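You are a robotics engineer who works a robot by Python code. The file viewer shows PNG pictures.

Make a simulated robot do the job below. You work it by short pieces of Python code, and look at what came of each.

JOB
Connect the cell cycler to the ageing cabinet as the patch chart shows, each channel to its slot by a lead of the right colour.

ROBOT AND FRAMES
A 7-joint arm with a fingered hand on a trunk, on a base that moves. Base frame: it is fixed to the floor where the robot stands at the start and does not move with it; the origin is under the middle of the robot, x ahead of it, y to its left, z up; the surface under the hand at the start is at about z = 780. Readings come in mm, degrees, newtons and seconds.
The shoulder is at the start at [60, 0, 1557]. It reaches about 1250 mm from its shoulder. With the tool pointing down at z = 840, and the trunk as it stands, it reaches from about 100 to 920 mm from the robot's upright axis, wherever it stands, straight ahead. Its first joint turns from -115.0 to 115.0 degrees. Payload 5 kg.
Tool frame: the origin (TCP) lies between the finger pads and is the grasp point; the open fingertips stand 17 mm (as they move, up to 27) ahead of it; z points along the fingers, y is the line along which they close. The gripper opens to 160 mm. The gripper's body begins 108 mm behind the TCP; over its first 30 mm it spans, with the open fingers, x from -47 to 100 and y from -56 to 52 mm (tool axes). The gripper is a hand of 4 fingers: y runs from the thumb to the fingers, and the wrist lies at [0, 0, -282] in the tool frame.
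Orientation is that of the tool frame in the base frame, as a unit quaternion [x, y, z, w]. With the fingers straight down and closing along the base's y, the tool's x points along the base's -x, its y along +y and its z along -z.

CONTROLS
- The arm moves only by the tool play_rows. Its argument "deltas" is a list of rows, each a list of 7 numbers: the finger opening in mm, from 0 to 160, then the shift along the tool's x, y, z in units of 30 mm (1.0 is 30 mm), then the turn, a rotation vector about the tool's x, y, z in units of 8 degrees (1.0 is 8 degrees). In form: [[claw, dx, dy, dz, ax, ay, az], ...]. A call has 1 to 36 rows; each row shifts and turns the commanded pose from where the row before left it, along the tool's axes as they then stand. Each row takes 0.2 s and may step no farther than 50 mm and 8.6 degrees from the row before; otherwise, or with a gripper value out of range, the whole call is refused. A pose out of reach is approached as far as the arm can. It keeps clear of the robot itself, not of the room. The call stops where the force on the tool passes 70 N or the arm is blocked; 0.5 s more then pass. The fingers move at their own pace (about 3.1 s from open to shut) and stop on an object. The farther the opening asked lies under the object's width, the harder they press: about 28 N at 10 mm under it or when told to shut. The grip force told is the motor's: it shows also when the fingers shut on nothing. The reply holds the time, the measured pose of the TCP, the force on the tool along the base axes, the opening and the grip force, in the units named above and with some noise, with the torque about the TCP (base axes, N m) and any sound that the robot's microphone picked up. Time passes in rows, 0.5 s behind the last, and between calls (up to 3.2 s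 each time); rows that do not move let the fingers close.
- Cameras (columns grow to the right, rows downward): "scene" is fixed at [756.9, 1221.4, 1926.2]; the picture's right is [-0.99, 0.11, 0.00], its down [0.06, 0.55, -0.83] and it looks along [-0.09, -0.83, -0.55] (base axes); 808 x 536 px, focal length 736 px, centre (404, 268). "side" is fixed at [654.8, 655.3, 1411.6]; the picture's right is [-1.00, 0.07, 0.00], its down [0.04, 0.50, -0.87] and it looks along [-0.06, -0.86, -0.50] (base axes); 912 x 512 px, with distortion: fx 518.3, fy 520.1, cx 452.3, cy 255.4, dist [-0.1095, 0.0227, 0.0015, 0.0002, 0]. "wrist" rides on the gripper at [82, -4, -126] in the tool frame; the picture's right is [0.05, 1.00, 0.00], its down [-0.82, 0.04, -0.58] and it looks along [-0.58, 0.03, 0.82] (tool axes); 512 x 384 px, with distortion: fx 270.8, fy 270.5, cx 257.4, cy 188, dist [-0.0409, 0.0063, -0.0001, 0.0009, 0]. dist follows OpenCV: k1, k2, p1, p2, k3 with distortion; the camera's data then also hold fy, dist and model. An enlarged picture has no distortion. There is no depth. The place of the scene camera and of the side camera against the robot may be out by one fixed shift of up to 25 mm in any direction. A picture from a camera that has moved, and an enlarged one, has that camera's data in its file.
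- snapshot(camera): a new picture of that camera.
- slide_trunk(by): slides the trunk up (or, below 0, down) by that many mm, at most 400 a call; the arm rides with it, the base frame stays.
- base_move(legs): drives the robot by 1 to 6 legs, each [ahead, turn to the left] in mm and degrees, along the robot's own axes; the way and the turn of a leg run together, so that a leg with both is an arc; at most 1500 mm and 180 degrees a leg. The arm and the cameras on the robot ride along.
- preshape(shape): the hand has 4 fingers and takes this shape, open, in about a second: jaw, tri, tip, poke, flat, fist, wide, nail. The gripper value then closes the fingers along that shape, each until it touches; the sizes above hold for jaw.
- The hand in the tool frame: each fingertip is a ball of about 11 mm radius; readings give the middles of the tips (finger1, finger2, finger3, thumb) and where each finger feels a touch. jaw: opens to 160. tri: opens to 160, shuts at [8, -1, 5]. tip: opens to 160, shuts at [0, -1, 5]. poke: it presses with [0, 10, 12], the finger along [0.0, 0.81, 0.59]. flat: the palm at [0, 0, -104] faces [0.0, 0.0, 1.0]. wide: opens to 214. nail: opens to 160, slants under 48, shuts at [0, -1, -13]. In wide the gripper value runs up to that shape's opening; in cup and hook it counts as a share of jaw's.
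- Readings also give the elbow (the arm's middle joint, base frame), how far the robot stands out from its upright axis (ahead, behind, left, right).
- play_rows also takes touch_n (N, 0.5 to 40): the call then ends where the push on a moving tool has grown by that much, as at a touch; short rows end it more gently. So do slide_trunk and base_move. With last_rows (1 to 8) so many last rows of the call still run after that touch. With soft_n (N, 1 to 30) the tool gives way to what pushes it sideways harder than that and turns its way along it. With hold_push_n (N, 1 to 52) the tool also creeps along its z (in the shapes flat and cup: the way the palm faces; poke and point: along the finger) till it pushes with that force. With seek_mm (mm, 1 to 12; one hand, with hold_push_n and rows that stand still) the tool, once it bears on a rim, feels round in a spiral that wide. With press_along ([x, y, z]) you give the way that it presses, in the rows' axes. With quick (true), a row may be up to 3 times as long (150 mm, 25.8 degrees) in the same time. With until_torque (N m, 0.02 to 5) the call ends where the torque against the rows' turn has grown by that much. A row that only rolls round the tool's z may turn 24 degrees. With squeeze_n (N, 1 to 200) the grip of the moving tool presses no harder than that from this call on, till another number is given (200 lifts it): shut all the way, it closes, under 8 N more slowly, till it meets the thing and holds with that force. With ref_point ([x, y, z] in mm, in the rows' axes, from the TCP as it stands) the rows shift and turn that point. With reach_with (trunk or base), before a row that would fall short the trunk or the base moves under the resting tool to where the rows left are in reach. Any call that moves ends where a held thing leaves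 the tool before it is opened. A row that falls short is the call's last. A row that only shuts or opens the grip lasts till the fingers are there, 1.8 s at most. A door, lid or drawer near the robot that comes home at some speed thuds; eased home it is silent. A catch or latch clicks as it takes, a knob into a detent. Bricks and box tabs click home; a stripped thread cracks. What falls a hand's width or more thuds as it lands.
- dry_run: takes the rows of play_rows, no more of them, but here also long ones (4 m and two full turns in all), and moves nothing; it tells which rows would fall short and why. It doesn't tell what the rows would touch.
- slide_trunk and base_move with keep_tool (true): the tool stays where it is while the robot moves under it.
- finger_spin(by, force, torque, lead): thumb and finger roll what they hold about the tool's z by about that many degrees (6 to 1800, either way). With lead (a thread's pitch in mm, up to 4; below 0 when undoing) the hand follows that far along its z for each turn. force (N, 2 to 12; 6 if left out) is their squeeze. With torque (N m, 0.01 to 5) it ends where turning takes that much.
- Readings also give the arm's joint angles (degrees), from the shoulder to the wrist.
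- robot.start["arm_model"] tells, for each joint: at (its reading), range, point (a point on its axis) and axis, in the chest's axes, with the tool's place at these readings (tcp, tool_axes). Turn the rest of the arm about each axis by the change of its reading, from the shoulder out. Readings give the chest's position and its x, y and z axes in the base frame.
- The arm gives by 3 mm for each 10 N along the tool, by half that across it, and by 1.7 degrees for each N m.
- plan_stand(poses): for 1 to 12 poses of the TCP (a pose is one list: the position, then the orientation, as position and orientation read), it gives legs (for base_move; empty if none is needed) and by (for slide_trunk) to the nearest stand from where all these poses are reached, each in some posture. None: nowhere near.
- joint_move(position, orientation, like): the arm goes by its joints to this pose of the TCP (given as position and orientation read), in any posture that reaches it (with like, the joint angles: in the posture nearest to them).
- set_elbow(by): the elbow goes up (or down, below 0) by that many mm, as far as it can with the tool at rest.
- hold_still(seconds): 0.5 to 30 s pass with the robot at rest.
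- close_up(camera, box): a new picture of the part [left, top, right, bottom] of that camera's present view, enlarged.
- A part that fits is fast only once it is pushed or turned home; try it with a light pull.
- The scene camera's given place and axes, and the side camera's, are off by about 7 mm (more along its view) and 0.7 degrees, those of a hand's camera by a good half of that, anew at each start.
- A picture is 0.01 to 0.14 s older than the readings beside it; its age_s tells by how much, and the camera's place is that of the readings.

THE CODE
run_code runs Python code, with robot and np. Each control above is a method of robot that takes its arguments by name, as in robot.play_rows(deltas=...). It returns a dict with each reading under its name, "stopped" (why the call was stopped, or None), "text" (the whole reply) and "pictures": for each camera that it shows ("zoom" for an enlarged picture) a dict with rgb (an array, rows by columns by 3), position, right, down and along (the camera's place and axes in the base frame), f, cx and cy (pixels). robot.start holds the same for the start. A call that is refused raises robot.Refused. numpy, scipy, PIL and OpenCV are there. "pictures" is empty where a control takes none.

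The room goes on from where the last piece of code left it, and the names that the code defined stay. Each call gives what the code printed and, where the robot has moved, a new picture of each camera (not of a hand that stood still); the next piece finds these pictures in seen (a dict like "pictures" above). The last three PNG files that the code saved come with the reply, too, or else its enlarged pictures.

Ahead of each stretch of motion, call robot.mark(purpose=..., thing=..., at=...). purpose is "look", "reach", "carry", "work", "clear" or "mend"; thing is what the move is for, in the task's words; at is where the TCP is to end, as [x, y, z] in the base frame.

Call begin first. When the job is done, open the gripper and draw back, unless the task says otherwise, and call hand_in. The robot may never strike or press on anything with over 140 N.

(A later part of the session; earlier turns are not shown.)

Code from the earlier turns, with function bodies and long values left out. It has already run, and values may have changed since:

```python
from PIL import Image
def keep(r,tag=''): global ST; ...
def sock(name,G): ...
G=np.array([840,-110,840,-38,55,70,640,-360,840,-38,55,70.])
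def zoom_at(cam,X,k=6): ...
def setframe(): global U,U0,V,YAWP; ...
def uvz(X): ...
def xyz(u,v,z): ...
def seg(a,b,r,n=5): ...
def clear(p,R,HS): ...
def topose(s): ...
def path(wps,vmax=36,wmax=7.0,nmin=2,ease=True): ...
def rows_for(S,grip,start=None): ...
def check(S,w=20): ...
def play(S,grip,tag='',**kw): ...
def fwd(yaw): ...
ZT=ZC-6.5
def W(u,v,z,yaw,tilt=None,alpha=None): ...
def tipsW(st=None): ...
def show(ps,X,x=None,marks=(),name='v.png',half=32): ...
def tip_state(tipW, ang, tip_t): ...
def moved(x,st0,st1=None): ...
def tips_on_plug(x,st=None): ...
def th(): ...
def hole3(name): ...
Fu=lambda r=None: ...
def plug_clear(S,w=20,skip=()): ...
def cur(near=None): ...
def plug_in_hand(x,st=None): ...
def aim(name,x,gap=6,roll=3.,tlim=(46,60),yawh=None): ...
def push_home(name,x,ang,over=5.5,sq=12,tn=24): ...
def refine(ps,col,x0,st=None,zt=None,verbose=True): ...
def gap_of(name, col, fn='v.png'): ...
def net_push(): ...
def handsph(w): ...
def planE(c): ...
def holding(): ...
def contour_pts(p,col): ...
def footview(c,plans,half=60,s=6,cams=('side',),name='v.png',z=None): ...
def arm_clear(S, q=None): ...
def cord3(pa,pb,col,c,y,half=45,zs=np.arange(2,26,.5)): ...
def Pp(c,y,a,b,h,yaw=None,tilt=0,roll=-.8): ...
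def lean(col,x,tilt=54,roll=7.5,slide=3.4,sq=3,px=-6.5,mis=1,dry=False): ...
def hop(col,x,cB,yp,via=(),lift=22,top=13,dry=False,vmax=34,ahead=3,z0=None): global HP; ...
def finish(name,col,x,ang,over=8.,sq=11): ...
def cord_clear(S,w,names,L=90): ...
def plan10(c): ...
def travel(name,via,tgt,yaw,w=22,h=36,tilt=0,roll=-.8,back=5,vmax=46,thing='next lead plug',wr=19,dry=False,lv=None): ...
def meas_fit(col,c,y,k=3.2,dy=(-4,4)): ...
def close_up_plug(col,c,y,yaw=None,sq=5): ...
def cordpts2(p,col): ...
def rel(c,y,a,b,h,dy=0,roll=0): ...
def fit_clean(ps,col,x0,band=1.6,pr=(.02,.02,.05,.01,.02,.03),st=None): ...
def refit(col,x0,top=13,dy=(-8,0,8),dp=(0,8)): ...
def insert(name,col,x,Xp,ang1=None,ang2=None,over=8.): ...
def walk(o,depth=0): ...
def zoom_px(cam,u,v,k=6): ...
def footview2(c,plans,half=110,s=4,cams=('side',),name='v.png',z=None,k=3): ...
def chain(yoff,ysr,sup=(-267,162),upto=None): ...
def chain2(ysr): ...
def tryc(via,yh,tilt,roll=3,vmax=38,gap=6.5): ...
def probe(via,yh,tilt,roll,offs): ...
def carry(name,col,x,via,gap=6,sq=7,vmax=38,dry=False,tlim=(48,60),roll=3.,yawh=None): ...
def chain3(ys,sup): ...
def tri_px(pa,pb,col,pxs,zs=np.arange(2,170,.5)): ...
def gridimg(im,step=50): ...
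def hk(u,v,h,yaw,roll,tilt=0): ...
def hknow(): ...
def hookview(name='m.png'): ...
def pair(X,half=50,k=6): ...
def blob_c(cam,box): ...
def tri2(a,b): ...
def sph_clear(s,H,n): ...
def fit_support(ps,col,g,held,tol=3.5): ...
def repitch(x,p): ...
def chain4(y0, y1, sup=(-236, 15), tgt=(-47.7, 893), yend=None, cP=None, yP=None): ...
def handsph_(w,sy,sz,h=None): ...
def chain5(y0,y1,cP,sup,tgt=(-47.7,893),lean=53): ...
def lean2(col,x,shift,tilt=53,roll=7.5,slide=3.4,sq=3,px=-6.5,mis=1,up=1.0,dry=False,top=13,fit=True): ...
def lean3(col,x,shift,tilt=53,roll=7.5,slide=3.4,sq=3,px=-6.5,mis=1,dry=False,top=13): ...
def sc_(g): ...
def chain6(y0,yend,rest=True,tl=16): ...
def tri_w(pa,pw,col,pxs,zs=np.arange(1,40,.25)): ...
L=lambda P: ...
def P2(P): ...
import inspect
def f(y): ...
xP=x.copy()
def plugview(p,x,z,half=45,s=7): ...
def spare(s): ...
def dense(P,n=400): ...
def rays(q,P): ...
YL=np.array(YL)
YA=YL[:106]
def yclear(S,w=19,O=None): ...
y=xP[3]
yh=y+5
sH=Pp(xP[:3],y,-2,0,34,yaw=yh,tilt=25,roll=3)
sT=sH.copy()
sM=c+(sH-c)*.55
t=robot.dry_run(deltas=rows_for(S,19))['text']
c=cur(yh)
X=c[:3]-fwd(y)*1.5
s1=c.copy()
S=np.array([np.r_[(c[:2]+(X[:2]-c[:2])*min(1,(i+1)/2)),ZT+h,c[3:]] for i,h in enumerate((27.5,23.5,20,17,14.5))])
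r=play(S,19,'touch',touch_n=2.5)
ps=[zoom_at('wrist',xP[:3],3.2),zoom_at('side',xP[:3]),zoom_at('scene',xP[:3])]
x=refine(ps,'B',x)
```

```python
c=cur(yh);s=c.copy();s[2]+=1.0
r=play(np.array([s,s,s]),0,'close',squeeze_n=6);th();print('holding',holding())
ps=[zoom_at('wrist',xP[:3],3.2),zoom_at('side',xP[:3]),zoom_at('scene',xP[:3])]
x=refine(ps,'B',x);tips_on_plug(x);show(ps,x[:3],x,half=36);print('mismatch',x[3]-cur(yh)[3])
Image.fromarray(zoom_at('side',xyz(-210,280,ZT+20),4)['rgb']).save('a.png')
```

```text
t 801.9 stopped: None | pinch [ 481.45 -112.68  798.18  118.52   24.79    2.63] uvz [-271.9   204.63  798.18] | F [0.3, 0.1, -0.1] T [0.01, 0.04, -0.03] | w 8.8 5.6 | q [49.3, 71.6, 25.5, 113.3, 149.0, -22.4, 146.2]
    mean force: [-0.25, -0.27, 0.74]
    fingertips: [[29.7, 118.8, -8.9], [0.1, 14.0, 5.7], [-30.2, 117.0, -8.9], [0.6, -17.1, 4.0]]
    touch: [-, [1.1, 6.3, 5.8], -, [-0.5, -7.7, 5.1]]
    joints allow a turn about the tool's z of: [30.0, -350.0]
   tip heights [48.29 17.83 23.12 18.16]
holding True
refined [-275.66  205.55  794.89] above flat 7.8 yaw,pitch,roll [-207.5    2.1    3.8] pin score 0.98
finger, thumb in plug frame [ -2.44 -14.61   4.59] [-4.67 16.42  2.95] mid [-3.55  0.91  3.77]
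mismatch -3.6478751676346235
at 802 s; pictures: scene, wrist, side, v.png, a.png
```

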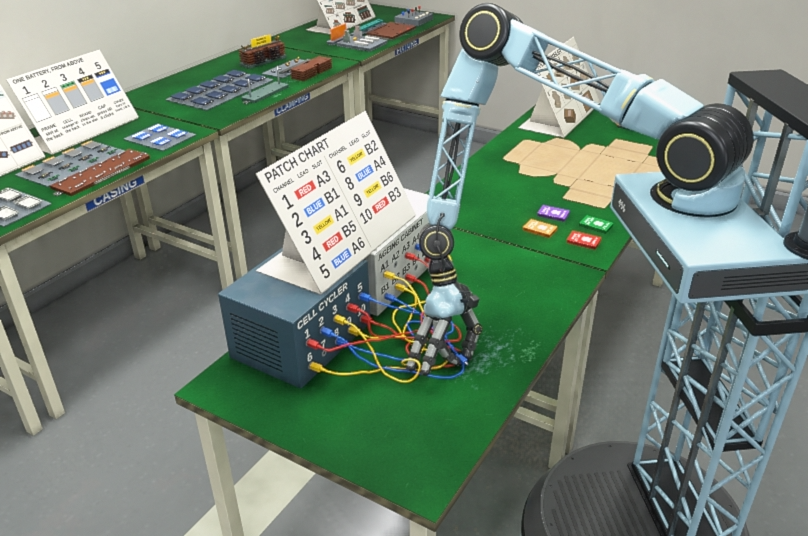

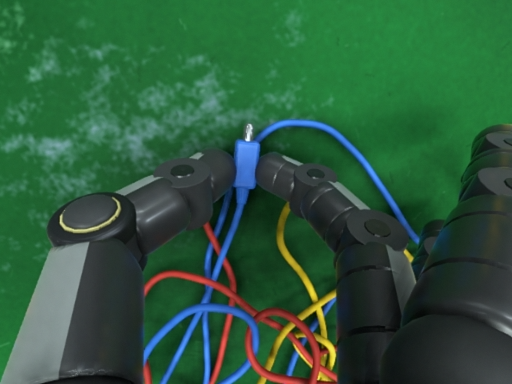

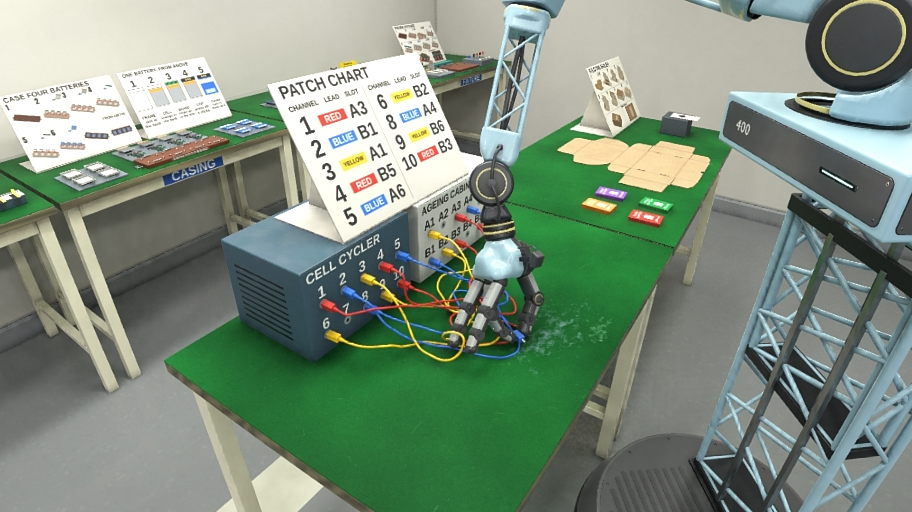

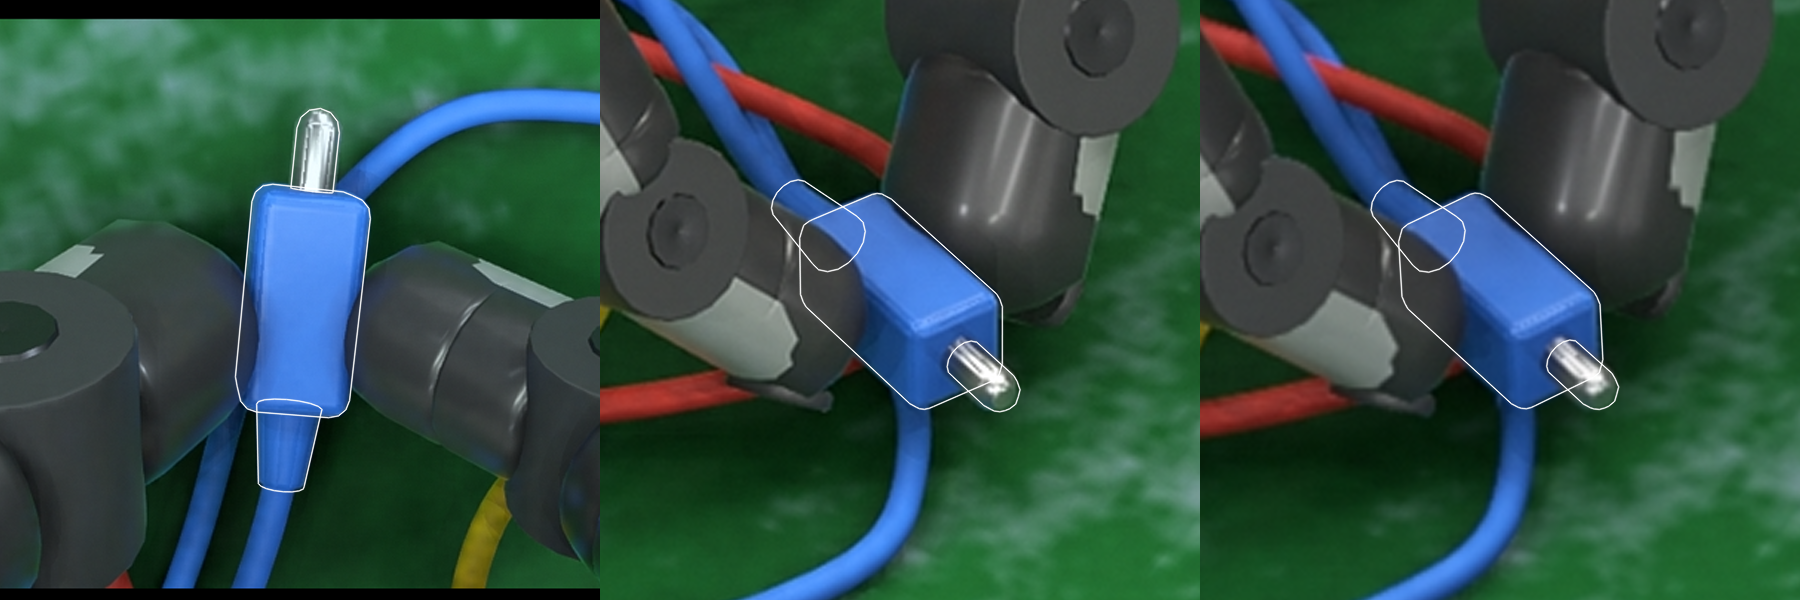

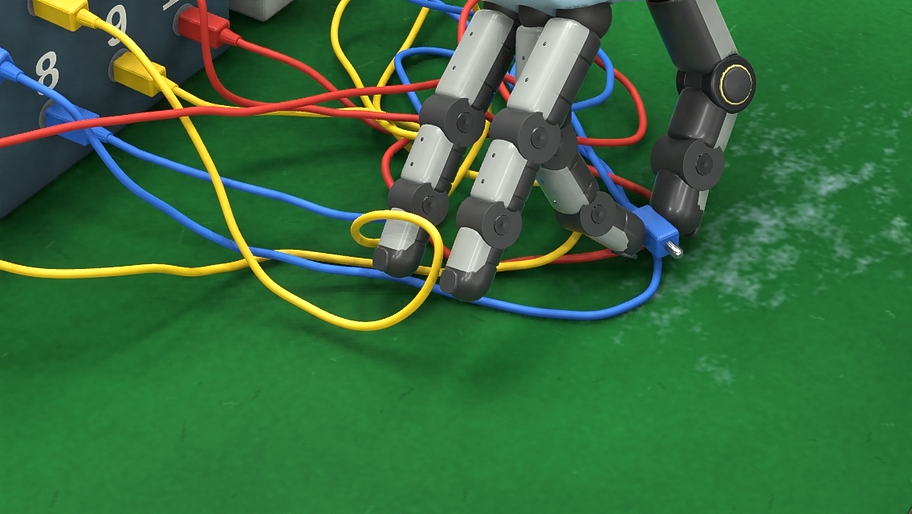

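```python
c=cur(yh);s=c.copy();s[:3]+=-fwd(y)*1.6+[0,0,-3.7]
r=play(np.array([c+(s-c)*.55,s]),0,'deepen',squeeze_n=3);th();print('holding',holding(),Fu())
ps=[zoom_at('wrist',xP[:3],3.2),zoom_at('side',xP[:3]),zoom_at('scene',xP[:3])]
x=refine(ps,'B',x);tips_on_plug(x);show(ps,x[:3],x,half=36);print('mismatch',x[3]-cur(yh)[3])
```

```text
t 802.8 stopped: None | pinch [ 482.45 -114.06  795.59  118.58   25.01    2.79] uvz [-270.27  204.14  795.59] | F [-1.6, 1.3, 6.7] T [0.01, 0.14, -0.06] | w 7.4 3.4 | q [49.3, 71.8, 25.5, 113.0, 149.1, -22.8, 146.2]
    fingertips: [[30.0, 106.2, -1.3], [0.3, 15.6, 6.9], [-30.2, 107.0, -1.5], [0.6, -17.1, 4.0]]
    touch: [-, [0.7, 7.1, 6.5], -, [-5.4, -13.7, 13.1]]
    joints allow a turn about the tool's z of: [40.0, -350.0]
   tip heights [38.73 14.36 13.53 15.52]
holding True [-2.06  0.05  6.7 ]
refined [-274.29  205.48  793.22] above flat 6.1 yaw,pitch,roll [-207.    -0.3    3.2] pin score 0.97
finger, thumb in plug frame [ -2.33 -16.08   2.61] [-5.12 16.62  1.92] mid [-3.73  0.27  2.27]
mismatch -3.199098255852334
at 803 s; pictures: scene, wrist, side, v.png
```

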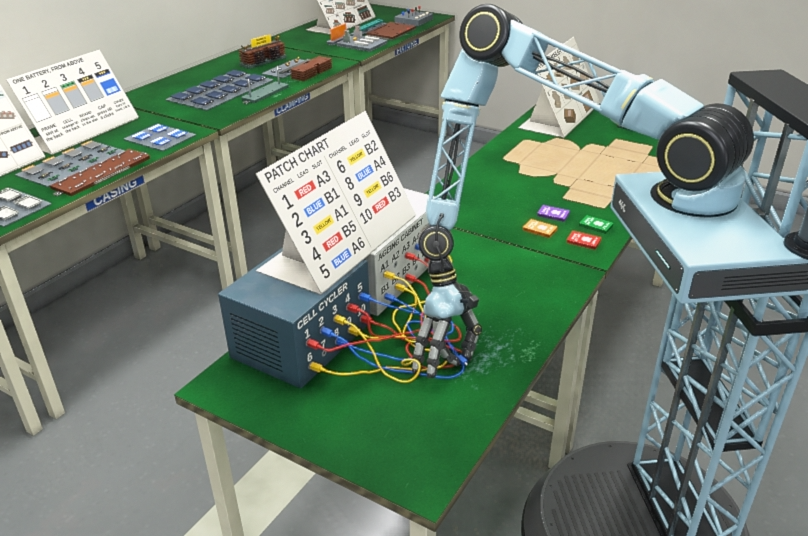

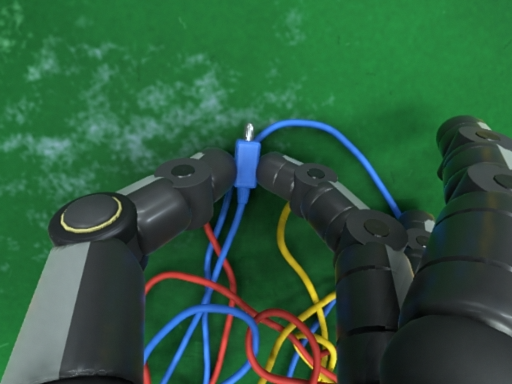

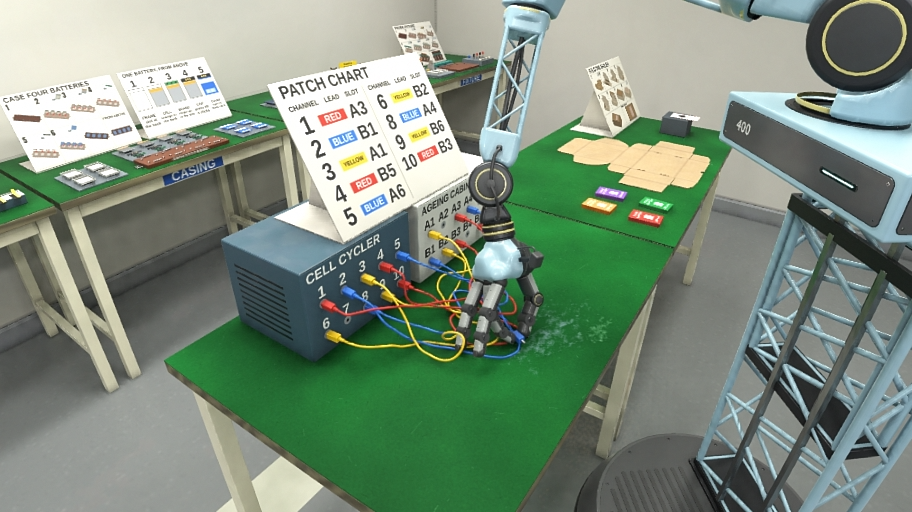

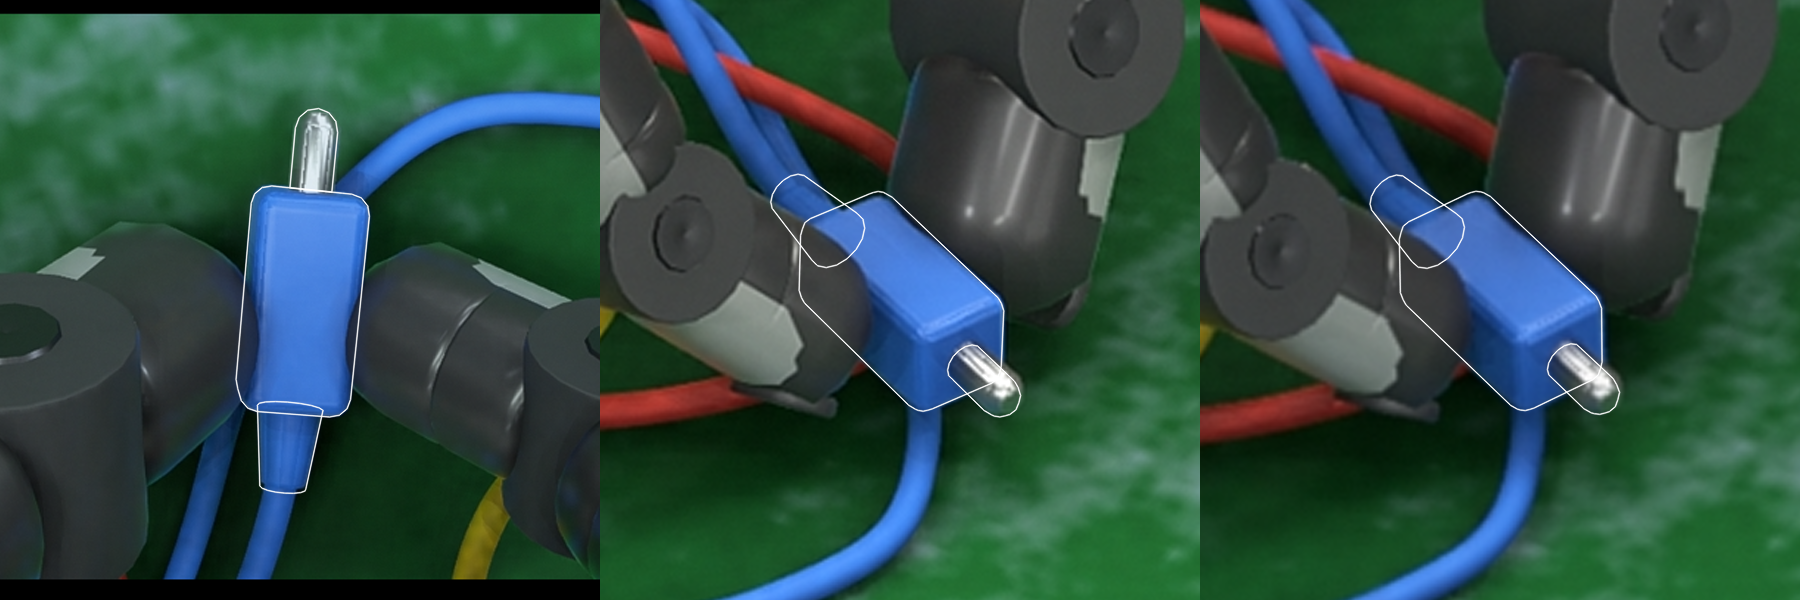

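```python
Image.fromarray(zoom_at('side',xyz(-200,240,ZT+20),5)['rgb']).save('a.png')
pw=zoom_at('wrist',xyz(-195,170,ZT+20),1.6);Image.fromarray(pw['rgb']).resize((1024,768),Image.BICUBIC).save('w.png')
print([(uvz(t)-[0,0,ZT]).round() for t in tipsW()])
for n in ['A1','A2','A3','A4','A5','A6','B6','5']: print(n,uvz(sock(n,G)).round(1))
```

```text
[array([-250.,  310.,   39.]), array([-265.,  219.,   14.]), array([-199.,  290.,   14.]), array([-277.,  188.,   16.])]
A1 [  0.  108.6 890.4]
A2 [  0.   56.5 890.4]
A3 [  0.    4.4 890.4]
A4 [  0.  -47.7 890.4]
A5 [  0.  -99.8 890.4]
A6 [   0.  -151.9  890.4]
B6 [   0.  -151.9  822.4]
5 [ -0.  219.9 890.5]
at 803 s; pictures: a.png, w.png
```

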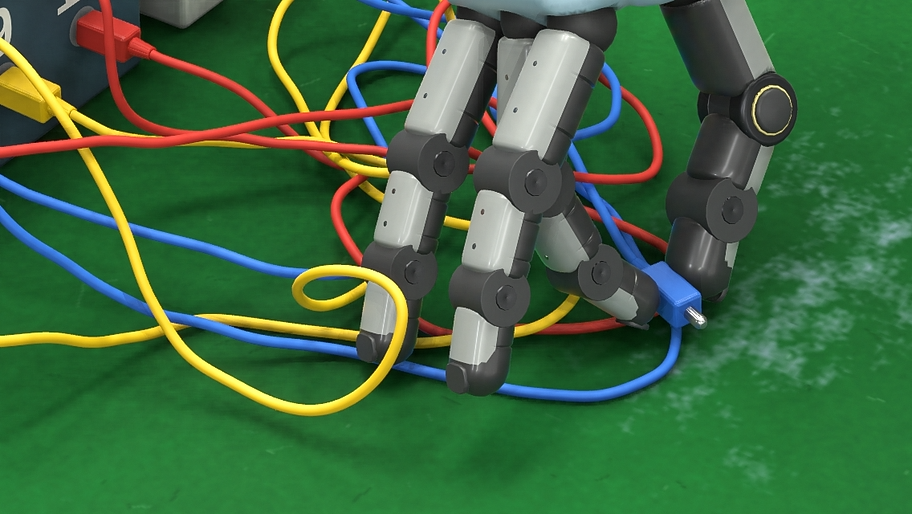

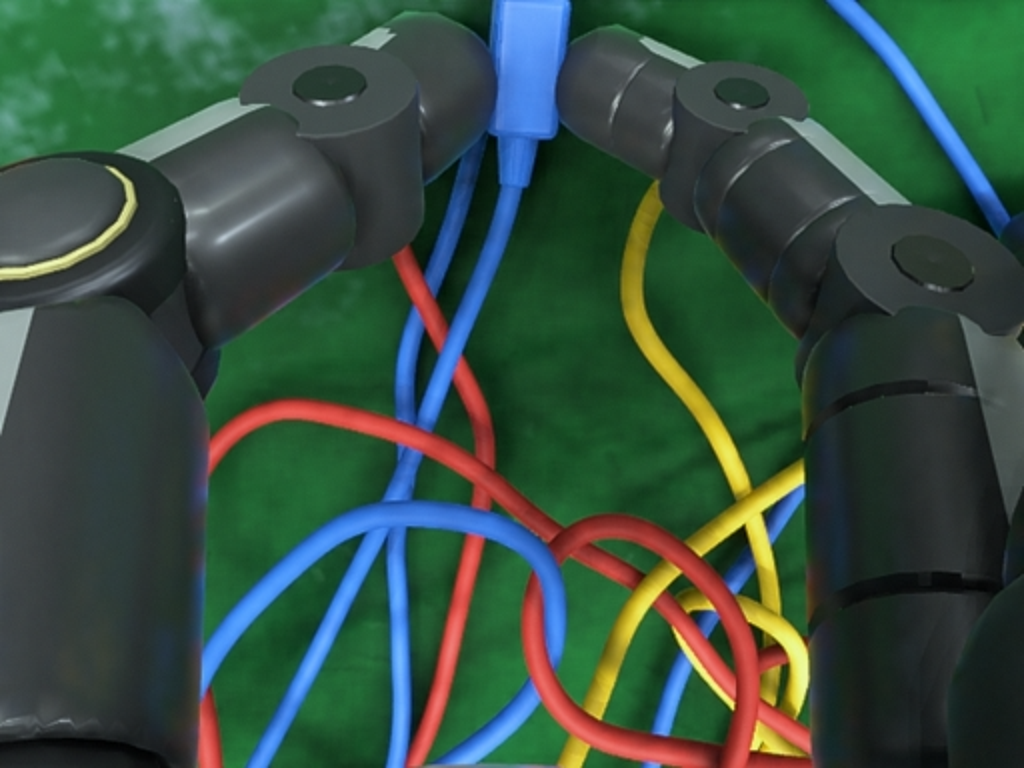

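```python
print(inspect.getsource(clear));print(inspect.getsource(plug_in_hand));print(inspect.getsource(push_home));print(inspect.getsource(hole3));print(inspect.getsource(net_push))
xG=x.copy();stG=ST
tip_t,ax_t=plug_in_hand(x);H6=sock('A6',G)
def hs(sy,sz):
    S=seg((30,30,-115),(30,sy,sz),11.5,16)+seg((-30,30,-115),(-30,sy,sz),11.5,16)
    Hh=handsph(0);return np.array(S),Hh[16:]
for sy,sz in ((117,-9),(100,1)):
  for ti in (15,20,25,30):
    for yw in (0,3):
        o=[]
        for ro in (-16,-12,-8,-4,0):
            s=tip_state(H6+U*9.6,np.array([YAWP+yw,ti,ro]),tip_t);a,b=hs(sy,sz)
            o.append((round(float(clear(*topose(s),a)[:2].min())),round(float(clear(*topose(s),b)[:2].min()),1)))
        print(sy,ti,yw,o)
```

```text
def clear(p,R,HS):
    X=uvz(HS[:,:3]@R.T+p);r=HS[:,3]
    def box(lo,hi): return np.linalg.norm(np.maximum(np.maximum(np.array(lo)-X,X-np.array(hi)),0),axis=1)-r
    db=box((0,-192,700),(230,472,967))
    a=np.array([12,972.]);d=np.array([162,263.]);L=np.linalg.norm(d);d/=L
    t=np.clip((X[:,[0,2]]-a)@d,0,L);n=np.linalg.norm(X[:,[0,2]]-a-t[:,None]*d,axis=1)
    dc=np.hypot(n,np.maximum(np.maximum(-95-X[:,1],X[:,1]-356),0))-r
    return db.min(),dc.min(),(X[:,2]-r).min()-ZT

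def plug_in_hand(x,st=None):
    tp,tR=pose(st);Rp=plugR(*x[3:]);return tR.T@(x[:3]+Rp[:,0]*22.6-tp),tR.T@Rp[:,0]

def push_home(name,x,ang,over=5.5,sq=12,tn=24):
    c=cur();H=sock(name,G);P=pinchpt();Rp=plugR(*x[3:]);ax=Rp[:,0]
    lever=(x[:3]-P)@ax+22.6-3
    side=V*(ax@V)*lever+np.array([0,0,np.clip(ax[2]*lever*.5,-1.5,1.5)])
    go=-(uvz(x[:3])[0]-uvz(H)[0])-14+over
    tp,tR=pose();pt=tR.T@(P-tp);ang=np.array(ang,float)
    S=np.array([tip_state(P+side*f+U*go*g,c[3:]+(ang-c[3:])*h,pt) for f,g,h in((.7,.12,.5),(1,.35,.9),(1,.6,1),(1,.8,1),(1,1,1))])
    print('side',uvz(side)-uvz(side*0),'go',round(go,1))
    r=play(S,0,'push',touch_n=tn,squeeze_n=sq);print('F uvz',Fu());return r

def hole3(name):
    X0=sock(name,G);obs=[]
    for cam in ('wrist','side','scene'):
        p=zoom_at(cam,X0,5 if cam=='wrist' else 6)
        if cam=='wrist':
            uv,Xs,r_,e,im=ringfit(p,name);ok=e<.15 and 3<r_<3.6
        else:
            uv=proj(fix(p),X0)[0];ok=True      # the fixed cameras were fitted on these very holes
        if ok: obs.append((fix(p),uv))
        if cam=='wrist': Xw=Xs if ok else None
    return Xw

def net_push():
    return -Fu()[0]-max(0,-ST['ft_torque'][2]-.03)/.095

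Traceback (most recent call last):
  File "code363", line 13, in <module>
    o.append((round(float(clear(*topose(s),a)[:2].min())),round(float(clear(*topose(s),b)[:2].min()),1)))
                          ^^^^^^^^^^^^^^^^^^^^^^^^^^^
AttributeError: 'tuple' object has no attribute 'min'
at 803 s; pictures: none, as the robot has not moved
```

```python
for sy,sz in ((117,-9),(100,1)):
  for ti in (15,20,25,30,35):
    for yw in (0,3):
        o=[]
        for ro in (-16,-12,-8,-4,0):
            s=tip_state(H6+U*9.6,np.array([YAWP+yw,ti,ro]),tip_t);a,b=hs(sy,sz)
            o.append((round(float(min(clear(*topose(s),a)[:2]))),round(float(min(clear(*topose(s),b)[:2])),1)))
        print(sy,ti,yw,o)
```

```text
117 15 0 [(30, 3.4), (26, 3.4), (23, 3.4), (19, 3.4), (17, 3.4)]
117 15 3 [(29, 3.7), (26, 3.7), (22, 3.7), (19, 3.8), (17, 3.8)]
117 20 0 [(32, 3.9), (28, 3.9), (25, 3.9), (22, 3.9), (19, 3.9)]
117 20 3 [(32, 4.2), (28, 4.2), (25, 4.2), (21, 4.2), (19, 4.2)]
117 25 0 [(36, 4.2), (32, 4.2), (29, 4.2), (26, 4.2), (23, 4.2)]
117 25 3 [(35, 4.5), (31, 4.5), (28, 4.5), (25, 4.5), (22, 4.5)]
117 30 0 [(41, 4.4), (37, 4.4), (34, 4.4), (31, 4.4), (27, 4.4)]
117 30 3 [(40, 4.6), (36, 4.6), (33, 4.6), (29, 4.6), (26, 4.5)]
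117 35 0 [(45, 4.3), (42, 4.3), (39, 4.3), (36, 4.3), (33, 4.3)]
117 35 3 [(44, 4.5), (41, 4.5), (38, 4.4), (35, 4.4), (31, 4.4)]
100 15 0 [(25, 3.4), (21, 3.4), (16, 3.4), (13, 3.4), (9, 3.4)]
100 15 3 [(25, 3.7), (21, 3.7), (16, 3.7), (13, 3.8), (9, 3.8)]
100 20 0 [(27, 3.9), (23, 3.9), (19, 3.9), (16, 3.9), (12, 3.9)]
100 20 3 [(27, 4.2), (23, 4.2), (18, 4.2), (15, 4.2), (11, 4.2)]
100 25 0 [(31, 4.2), (27, 4.2), (23, 4.2), (20, 4.2), (16, 4.2)]
100 25 3 [(30, 4.5), (26, 4.5), (22, 4.5), (19, 4.5), (15, 4.5)]
100 30 0 [(35, 4.4), (31, 4.4), (28, 4.4), (25, 4.4), (21, 4.4)]
100 30 3 [(34, 4.6), (30, 4.6), (27, 4.6), (23, 4.6), (20, 4.5)]
100 35 0 [(37, 4.3), (35, 4.3), (32, 4.3), (29, 4.3), (26, 4.3)]
100 35 3 [(37, 4.5), (34, 4.5), (31, 4.4), (28, 4.4), (25, 4.4)]
at 803 s; pictures: none, as the robot has not moved
```

```python
c=cur(yh);a=uvz(c[:3])
wps=[c,W(a[0]-2,a[1]-4,a[2]+22,c[3],25,4),W(-290,168,840,c[3]+10,25,5),W(-312,90,845,YAWP-172,25,3),W(-295,-5,855,YAWP-140,25,3),W(-250,-75,865,YAWP-105,25,3)]
S=path(wps,vmax=24,wmax=7)
print(len(S),check(S),np.min(plug_clear(S)))
def yclear2(S,sy,sz):
    H=np.array(seg((30,30,-115),(30,sy,sz),11,24)+seg((-30,30,-115),(-30,sy,sz),11,24));return np.array([(np.linalg.norm((H[:,:3]@topose(s)[1].T+topose(s)[0])[:,None]-YA[None],axis=2)-13).min() for s in S]).round()
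print(yclear2(S,106,-1)[:8],yclear2(S,118,-9)[:8])
sE=aim('A6',x,14,1.,(22,32),2.)
S2=path([S[-1],W(-170,-135,885,YAWP-55,25,2),W(-95,-152,897,YAWP-10,25,1),sE],vmax=24,wmax=7)
print(len(S2),check(S2),np.min(plug_clear(S2)))
t=robot.dry_run(deltas=rows_for(S,0))['text'];print(t[:200])
SS=np.vstack([S,S2])[1::2];print(len(SS));print(robot.dry_run(deltas=rows_for(SS,0))['text'][:200])
for s in S: print((uvz(s[:3])-[0,0,ZT]).round(),round(s[3]-YAWP),end=' | ')
```

```text
18 [142.2  151.6   10.52] 126.0
[ 15.  23.  31.  49.  73.  94. 112. 129.] [  5.  12.  20.  38.  62.  87. 111. 128.]
aim: tilt 25.5 hand yaw 2.0 plug yaw -1.2 pitch 0.1 pinch [ -40.8 -152.   892.7]
18 [28.39 69.   72.01] 54.0
every row is in reach
fingertips at the last pose, as now bent (base frame): [[244.0, -278.0, 887.0], [317.0, -335.0, 862.0], [286.0, -243.0, 862.0], [338.0, -360.0, 863.0]]
18
every row is in reach
fingertips at the last pose, as now bent (base frame): [[403.0, -636.0, 912.0], [437.0, -549.0, 890.0], [358.0, -606.0, 886.0], [454.0, -522.0, 892.0]]
[-271.  203.   24.] -204 | [-274.  198.   42.] -203 | [-283.  181.   55.] -198 | [-293.  161.   60.] -192 | [-301.  139.   62.] -186 | [-308.  117.   63.] -180 | [-312.   94.   64.] -173 | [-312.   72.   66.] -166 | [-310.   50.   68.] -160 | [-307.   29.   70.] -153 | [-301.    9.   73.] -146 | [-294.   -7.   75.] -139 | [-285.  -22.   77.] -132 | [-277.  -36.   79.] -125 | [-268.  -50.   81.] -119 | [-259.  -63.   83.] -112 | [-253.  -71.   84.] -107 | [-250.  -75.   84.] -105 |
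at 803 s; pictures: scene, wrist, side
```

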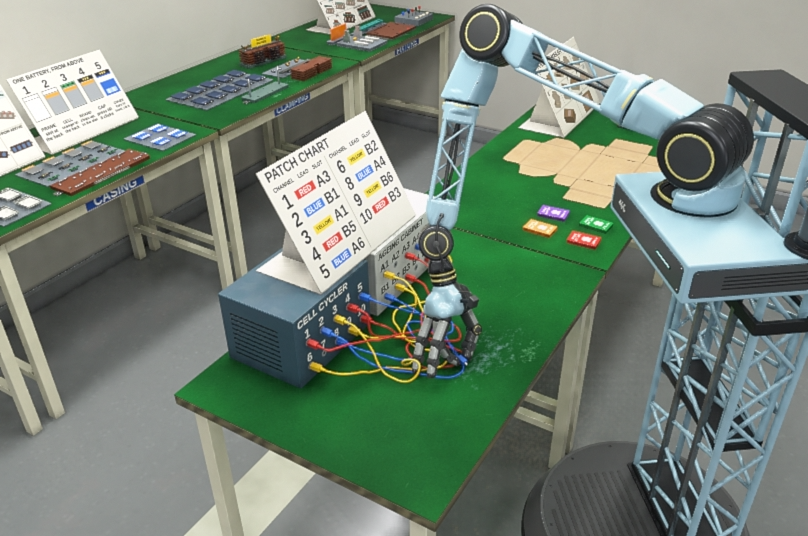

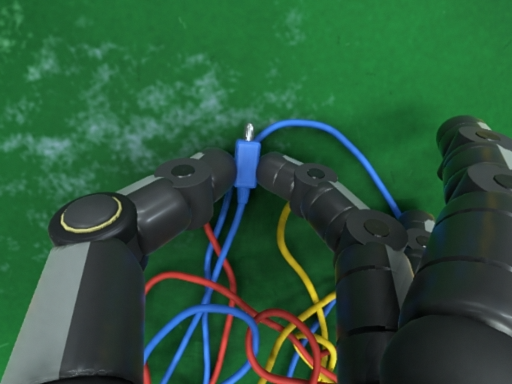

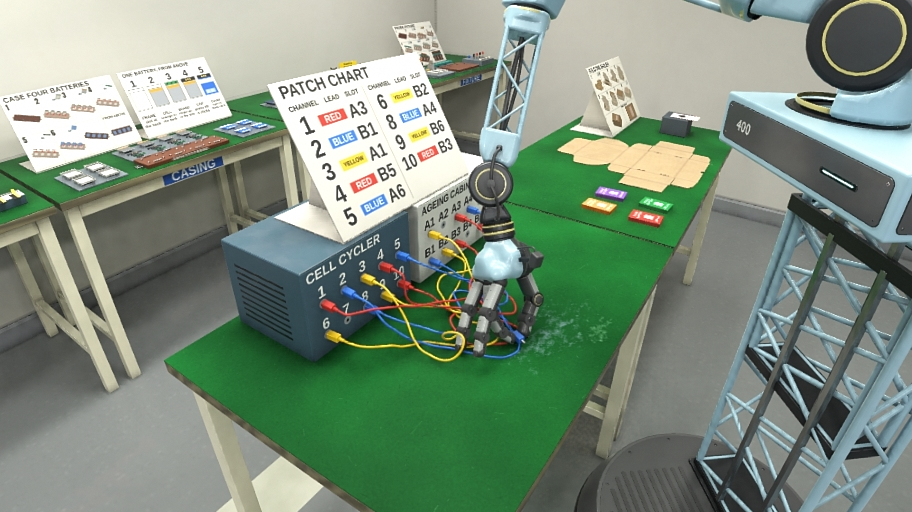

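```python
robot.mark(purpose='carry',thing='blue lead plug to slot A6',at=topose(sE)[0].tolist())
c=cur(yh);S1=path([c,W(a[0]-2,a[1]-4,a[2]+22,c[3],25,4),W(-288,168,838,c[3]+10,25,5),W(-305,100,842,YAWP-175,25,3),W(-300,40,846,YAWP-155,25,3)],vmax=24,wmax=7)
r=play(S1,0,'carry',squeeze_n=8);print('holding',holding(),Fu())
x=moved(xG,stG)
ps=[zoom_at('wrist',x[:3],3.2),zoom_at('side',x[:3]),zoom_at('scene',x[:3])]
x=refine(ps,'B',x);tips_on_plug(x);show(ps,x[:3],x,half=36)
Image.fromarray(zoom_at('side',xyz(-180,90,ZT+20),4.5)['rgb']).save('a.png')
pw=dict(robot.snapshot(camera='wrist')['pictures']['wrist'],cam='wrist');Image.fromarray(pw['rgb']).resize((1024,768),Image.BICUBIC).save('w.png')
```

```text
t 805.5 stopped: None | pinch [ 358.71 -224.87  844.59 -192.91   25.      3.04] uvz [-300.64   40.85  844.59] | F [0.5, 0.3, -1.5] T [-0.04, 0.0, -0.02] | w 6.7 8.5 | q [53.0, 64.2, 21.5, 120.3, 127.0, -35.2, 116.7]
    fingertips: [[30.3, 96.9, 4.7], [0.3, 15.6, 6.9], [-29.6, 95.6, 3.3], [0.6, -17.1, 4.0]]
    touch: [-, [0.9, 7.1, 6.0], -, [-0.7, -5.4, 5.3]]
    joints allow a turn about the tool's z of: [80.0, -300.0]
holding True [ 0.21  0.54 -1.5 ]
refined [-304.31   38.68  841.51] above flat 54.4 yaw,pitch,roll [203.   -0.2   2.6] pin score 1.0
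finger, thumb in plug frame [ -2.76 -16.05   3.21] [-4.72 16.72  2.76] mid [-3.74  0.33  2.98]
at 806 s; pictures: scene, wrist, side, v.png, a.png, w.png
```

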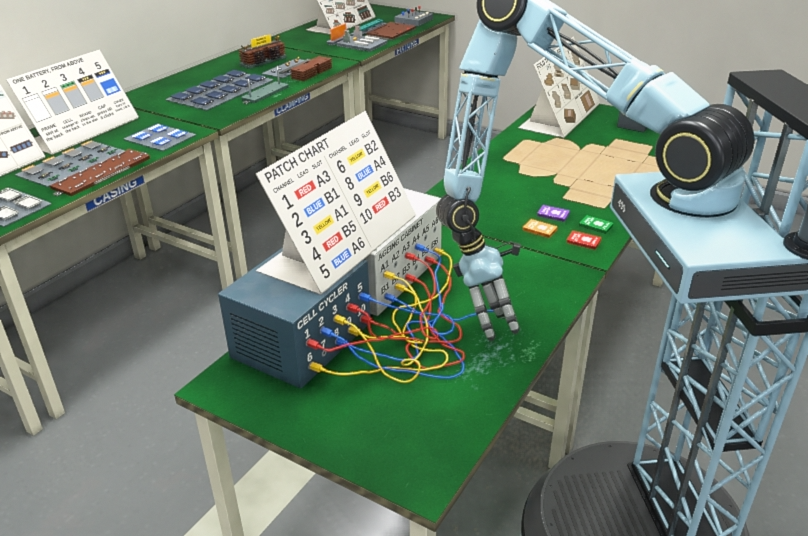

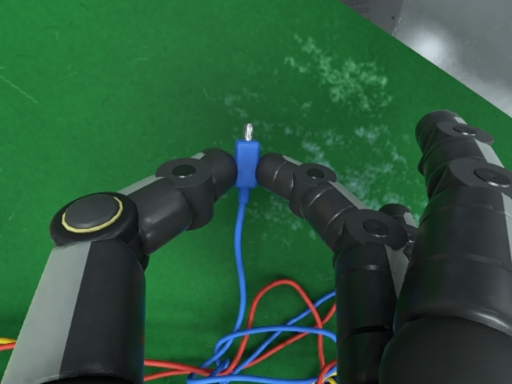

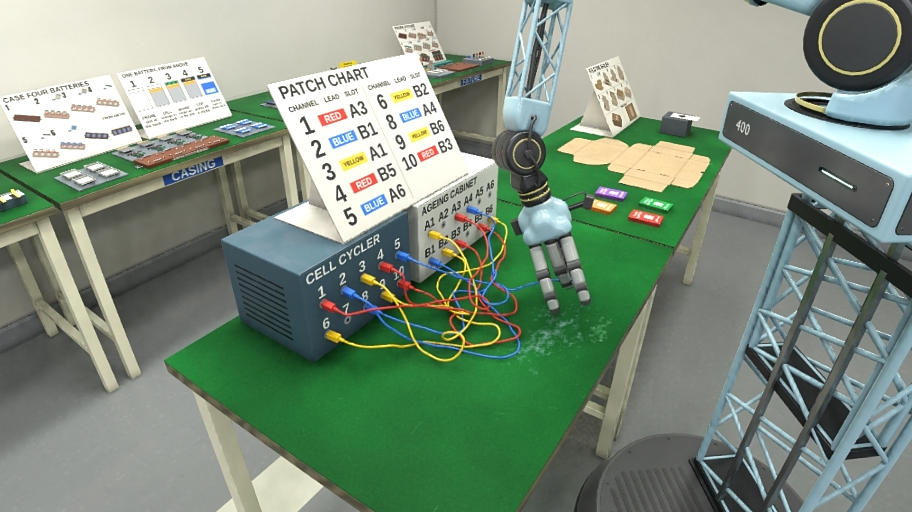

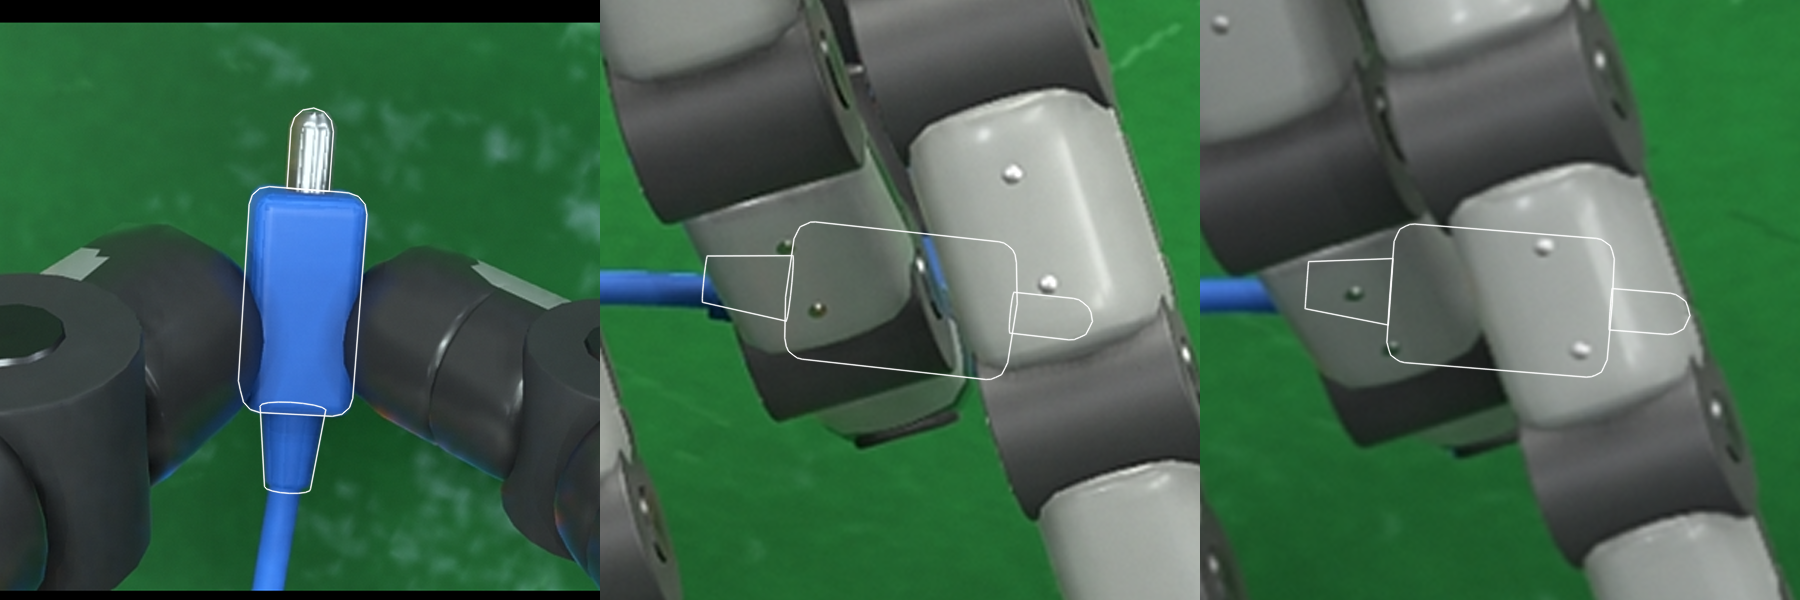

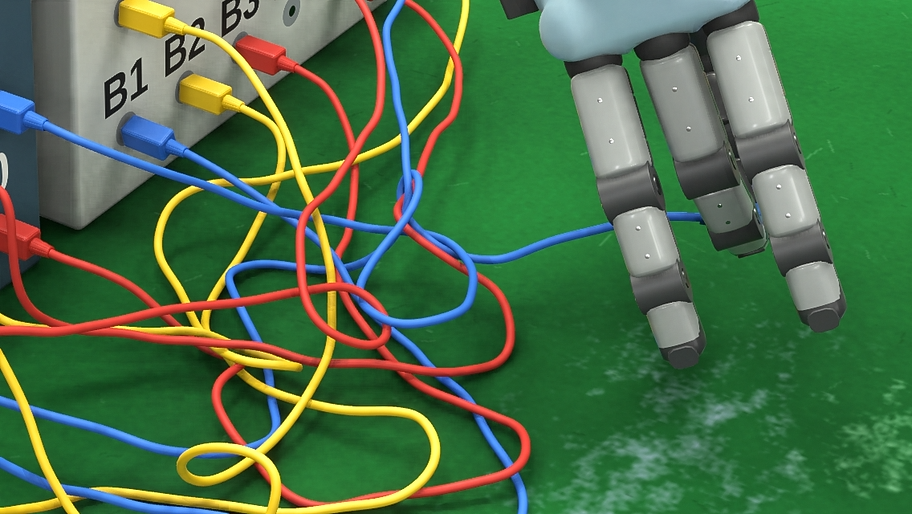

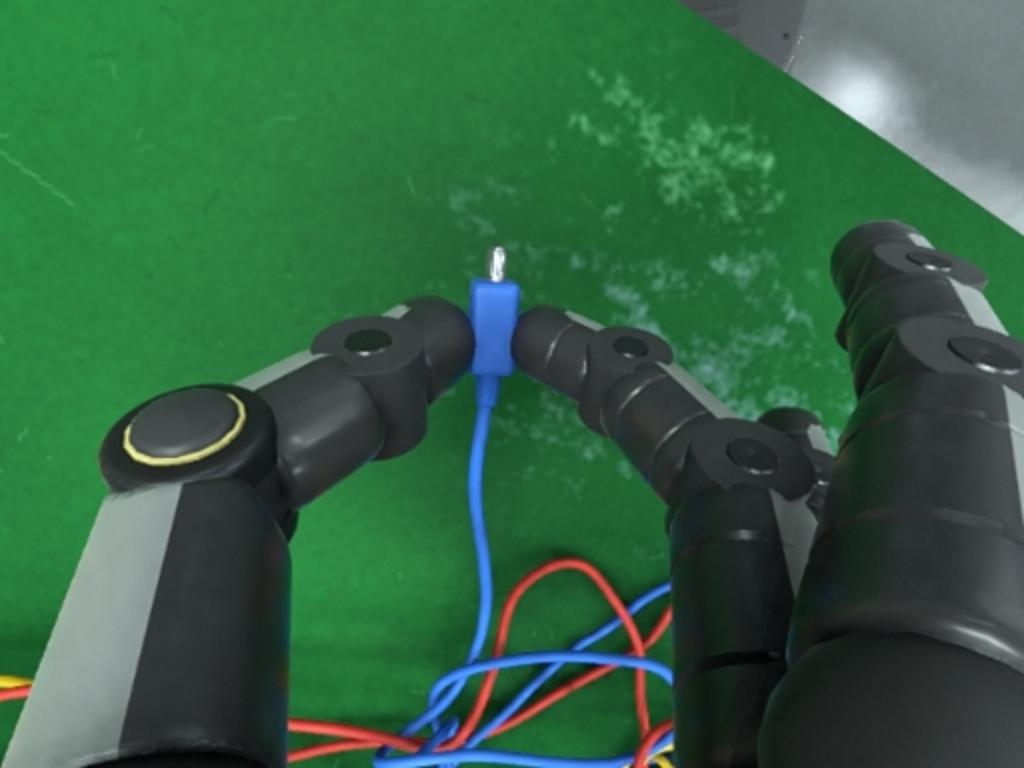

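```python
xG=x.copy();stG=ST
Xt=xyz(-150,75,ZT+25)
ps=[zoom_at('side',Xt,6),zoom_at('scene',Xt,6),zoom_at('wrist',xyz(-150,60,ZT+25),3)]
Image.fromarray(ps[0]['rgb'][:,200:700]).resize((1000,1028),Image.BICUBIC).save('a.png')
show(ps,Xt,None,half=75)
```

```text
at 806 s; pictures: a.png, v.png
```

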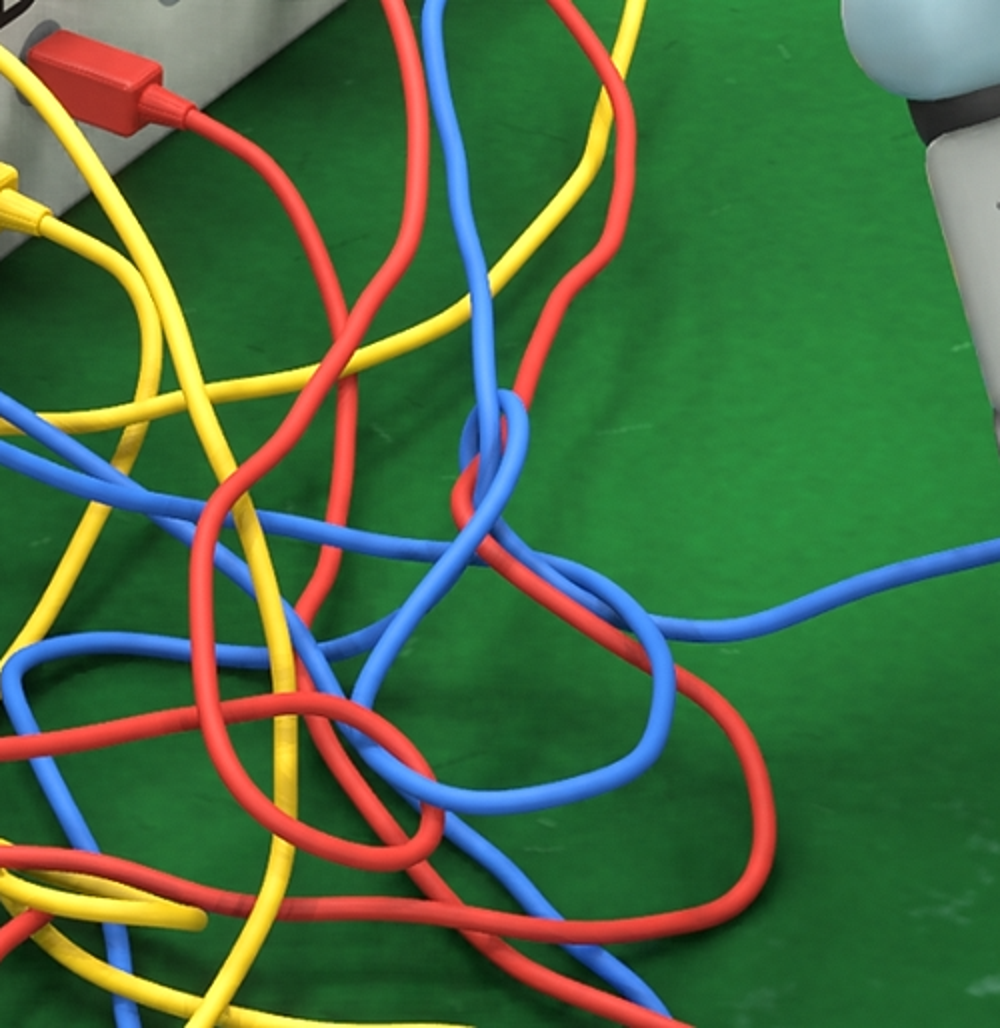

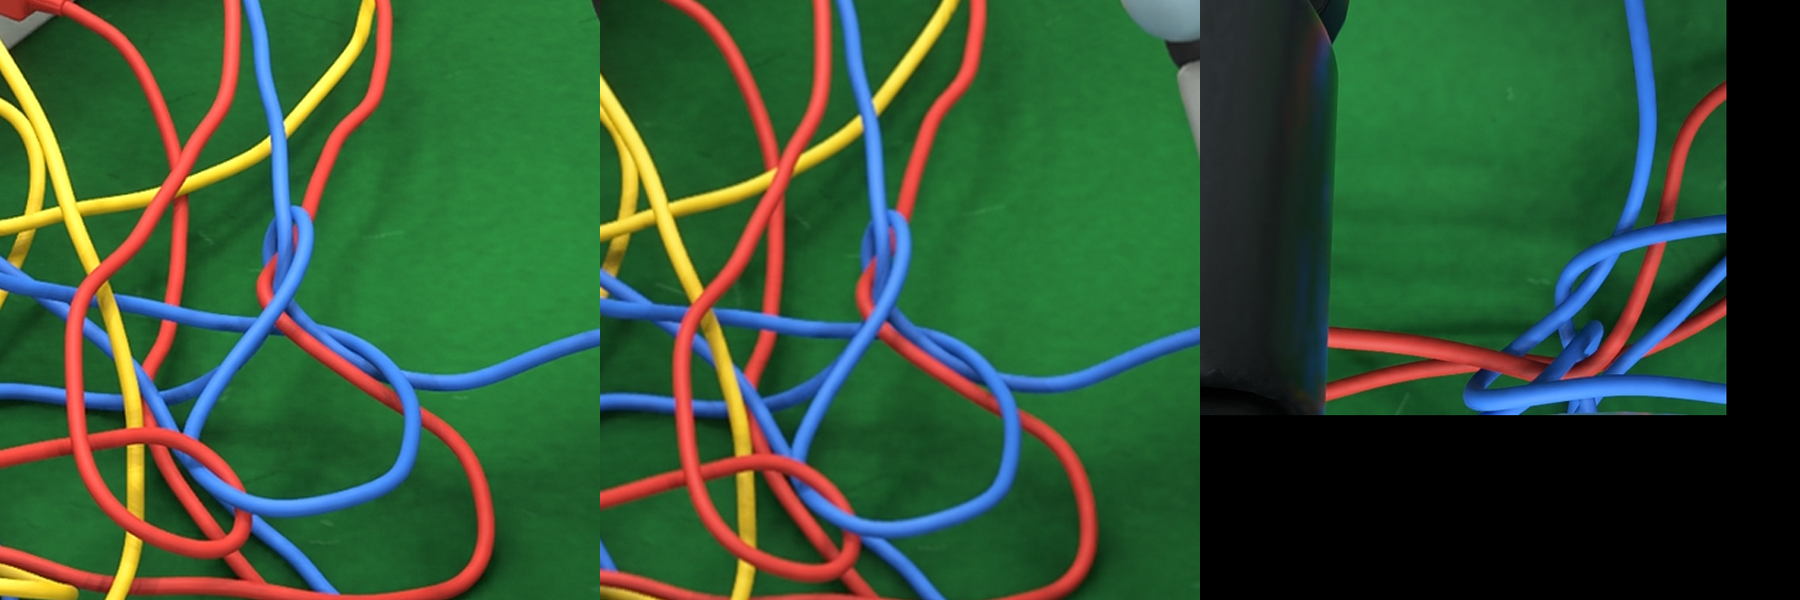

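```python
c=cur(YAWP-155)
sE=aim('A6',x,16,1.,(22,32),2.)
S2=path([c,W(-272,-40,858,YAWP-118,25,3),W(-205,-112,878,YAWP-72,25,2),W(-135,-146,892,YAWP-28,25,1)],vmax=24,wmax=7.3)
print(len(S2),check(S2),np.min(plug_clear(S2)))
t=robot.dry_run(deltas=rows_for(S2,0))['text'];assert 'every row' in t
r=play(S2,0,'carry',squeeze_n=8);print('holding',holding(),Fu())
x=moved(xG,stG)
ps=[zoom_at('wrist',x[:3],3.2),zoom_at('side',x[:3]),zoom_at('scene',x[:3])]
x=refine(ps,'B',x);tips_on_plug(x);show(ps,x[:3],x,half=36)
Image.fromarray(zoom_at('side',xyz(-120,10,ZT+40),4.5)['rgb']).save('a.png')
pw=dict(robot.snapshot(camera='wrist')['pictures']['wrist'],cam='wrist');Image.fromarray(pw['rgb']).resize((1024,768),Image.BICUBIC).save('w.png')
```

```text
aim: tilt 25.5 hand yaw 2.0 plug yaw 0.3 pitch 0.2 pinch [ -42.8 -152.7  893.4]
20 [113.69 127.98  46.35] 97.0
t 810.0 stopped: None | pinch [ 375.23 -475.15  890.69  -65.58   25.16    1.12] uvz [-134.79 -147.32  890.69] | F [1.1, 1.8, 0.3] T [0.03, -0.06, -0.07] | w 6.7 7.5 | q [60.3, 55.0, 7.4, 128.4, 21.5, -29.8, 76.7]
    fingertips: [[30.3, 96.9, 4.7], [0.0, 13.8, 7.4], [-29.6, 95.6, 3.3], [0.6, -17.1, 4.0]]
    touch: [-, [1.5, 6.9, 5.9], -, [-0.6, -6.0, 5.2]]
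    joints allow a turn about the tool's z of: [150.0, -330.0]
holding True [-0.23  2.1   0.3 ]
refined [-130.8  -148.84  889.03] above flat 101.9 yaw,pitch,roll [-33.1   1.5   4.3] pin score 1.0
finger, thumb in plug frame [ -1.99 -14.56   1.09] [-5.61 16.31  1.6 ] mid [-3.8   0.88  1.35]
at 810 s; pictures: scene, wrist, side, v.png, a.png, w.png
```

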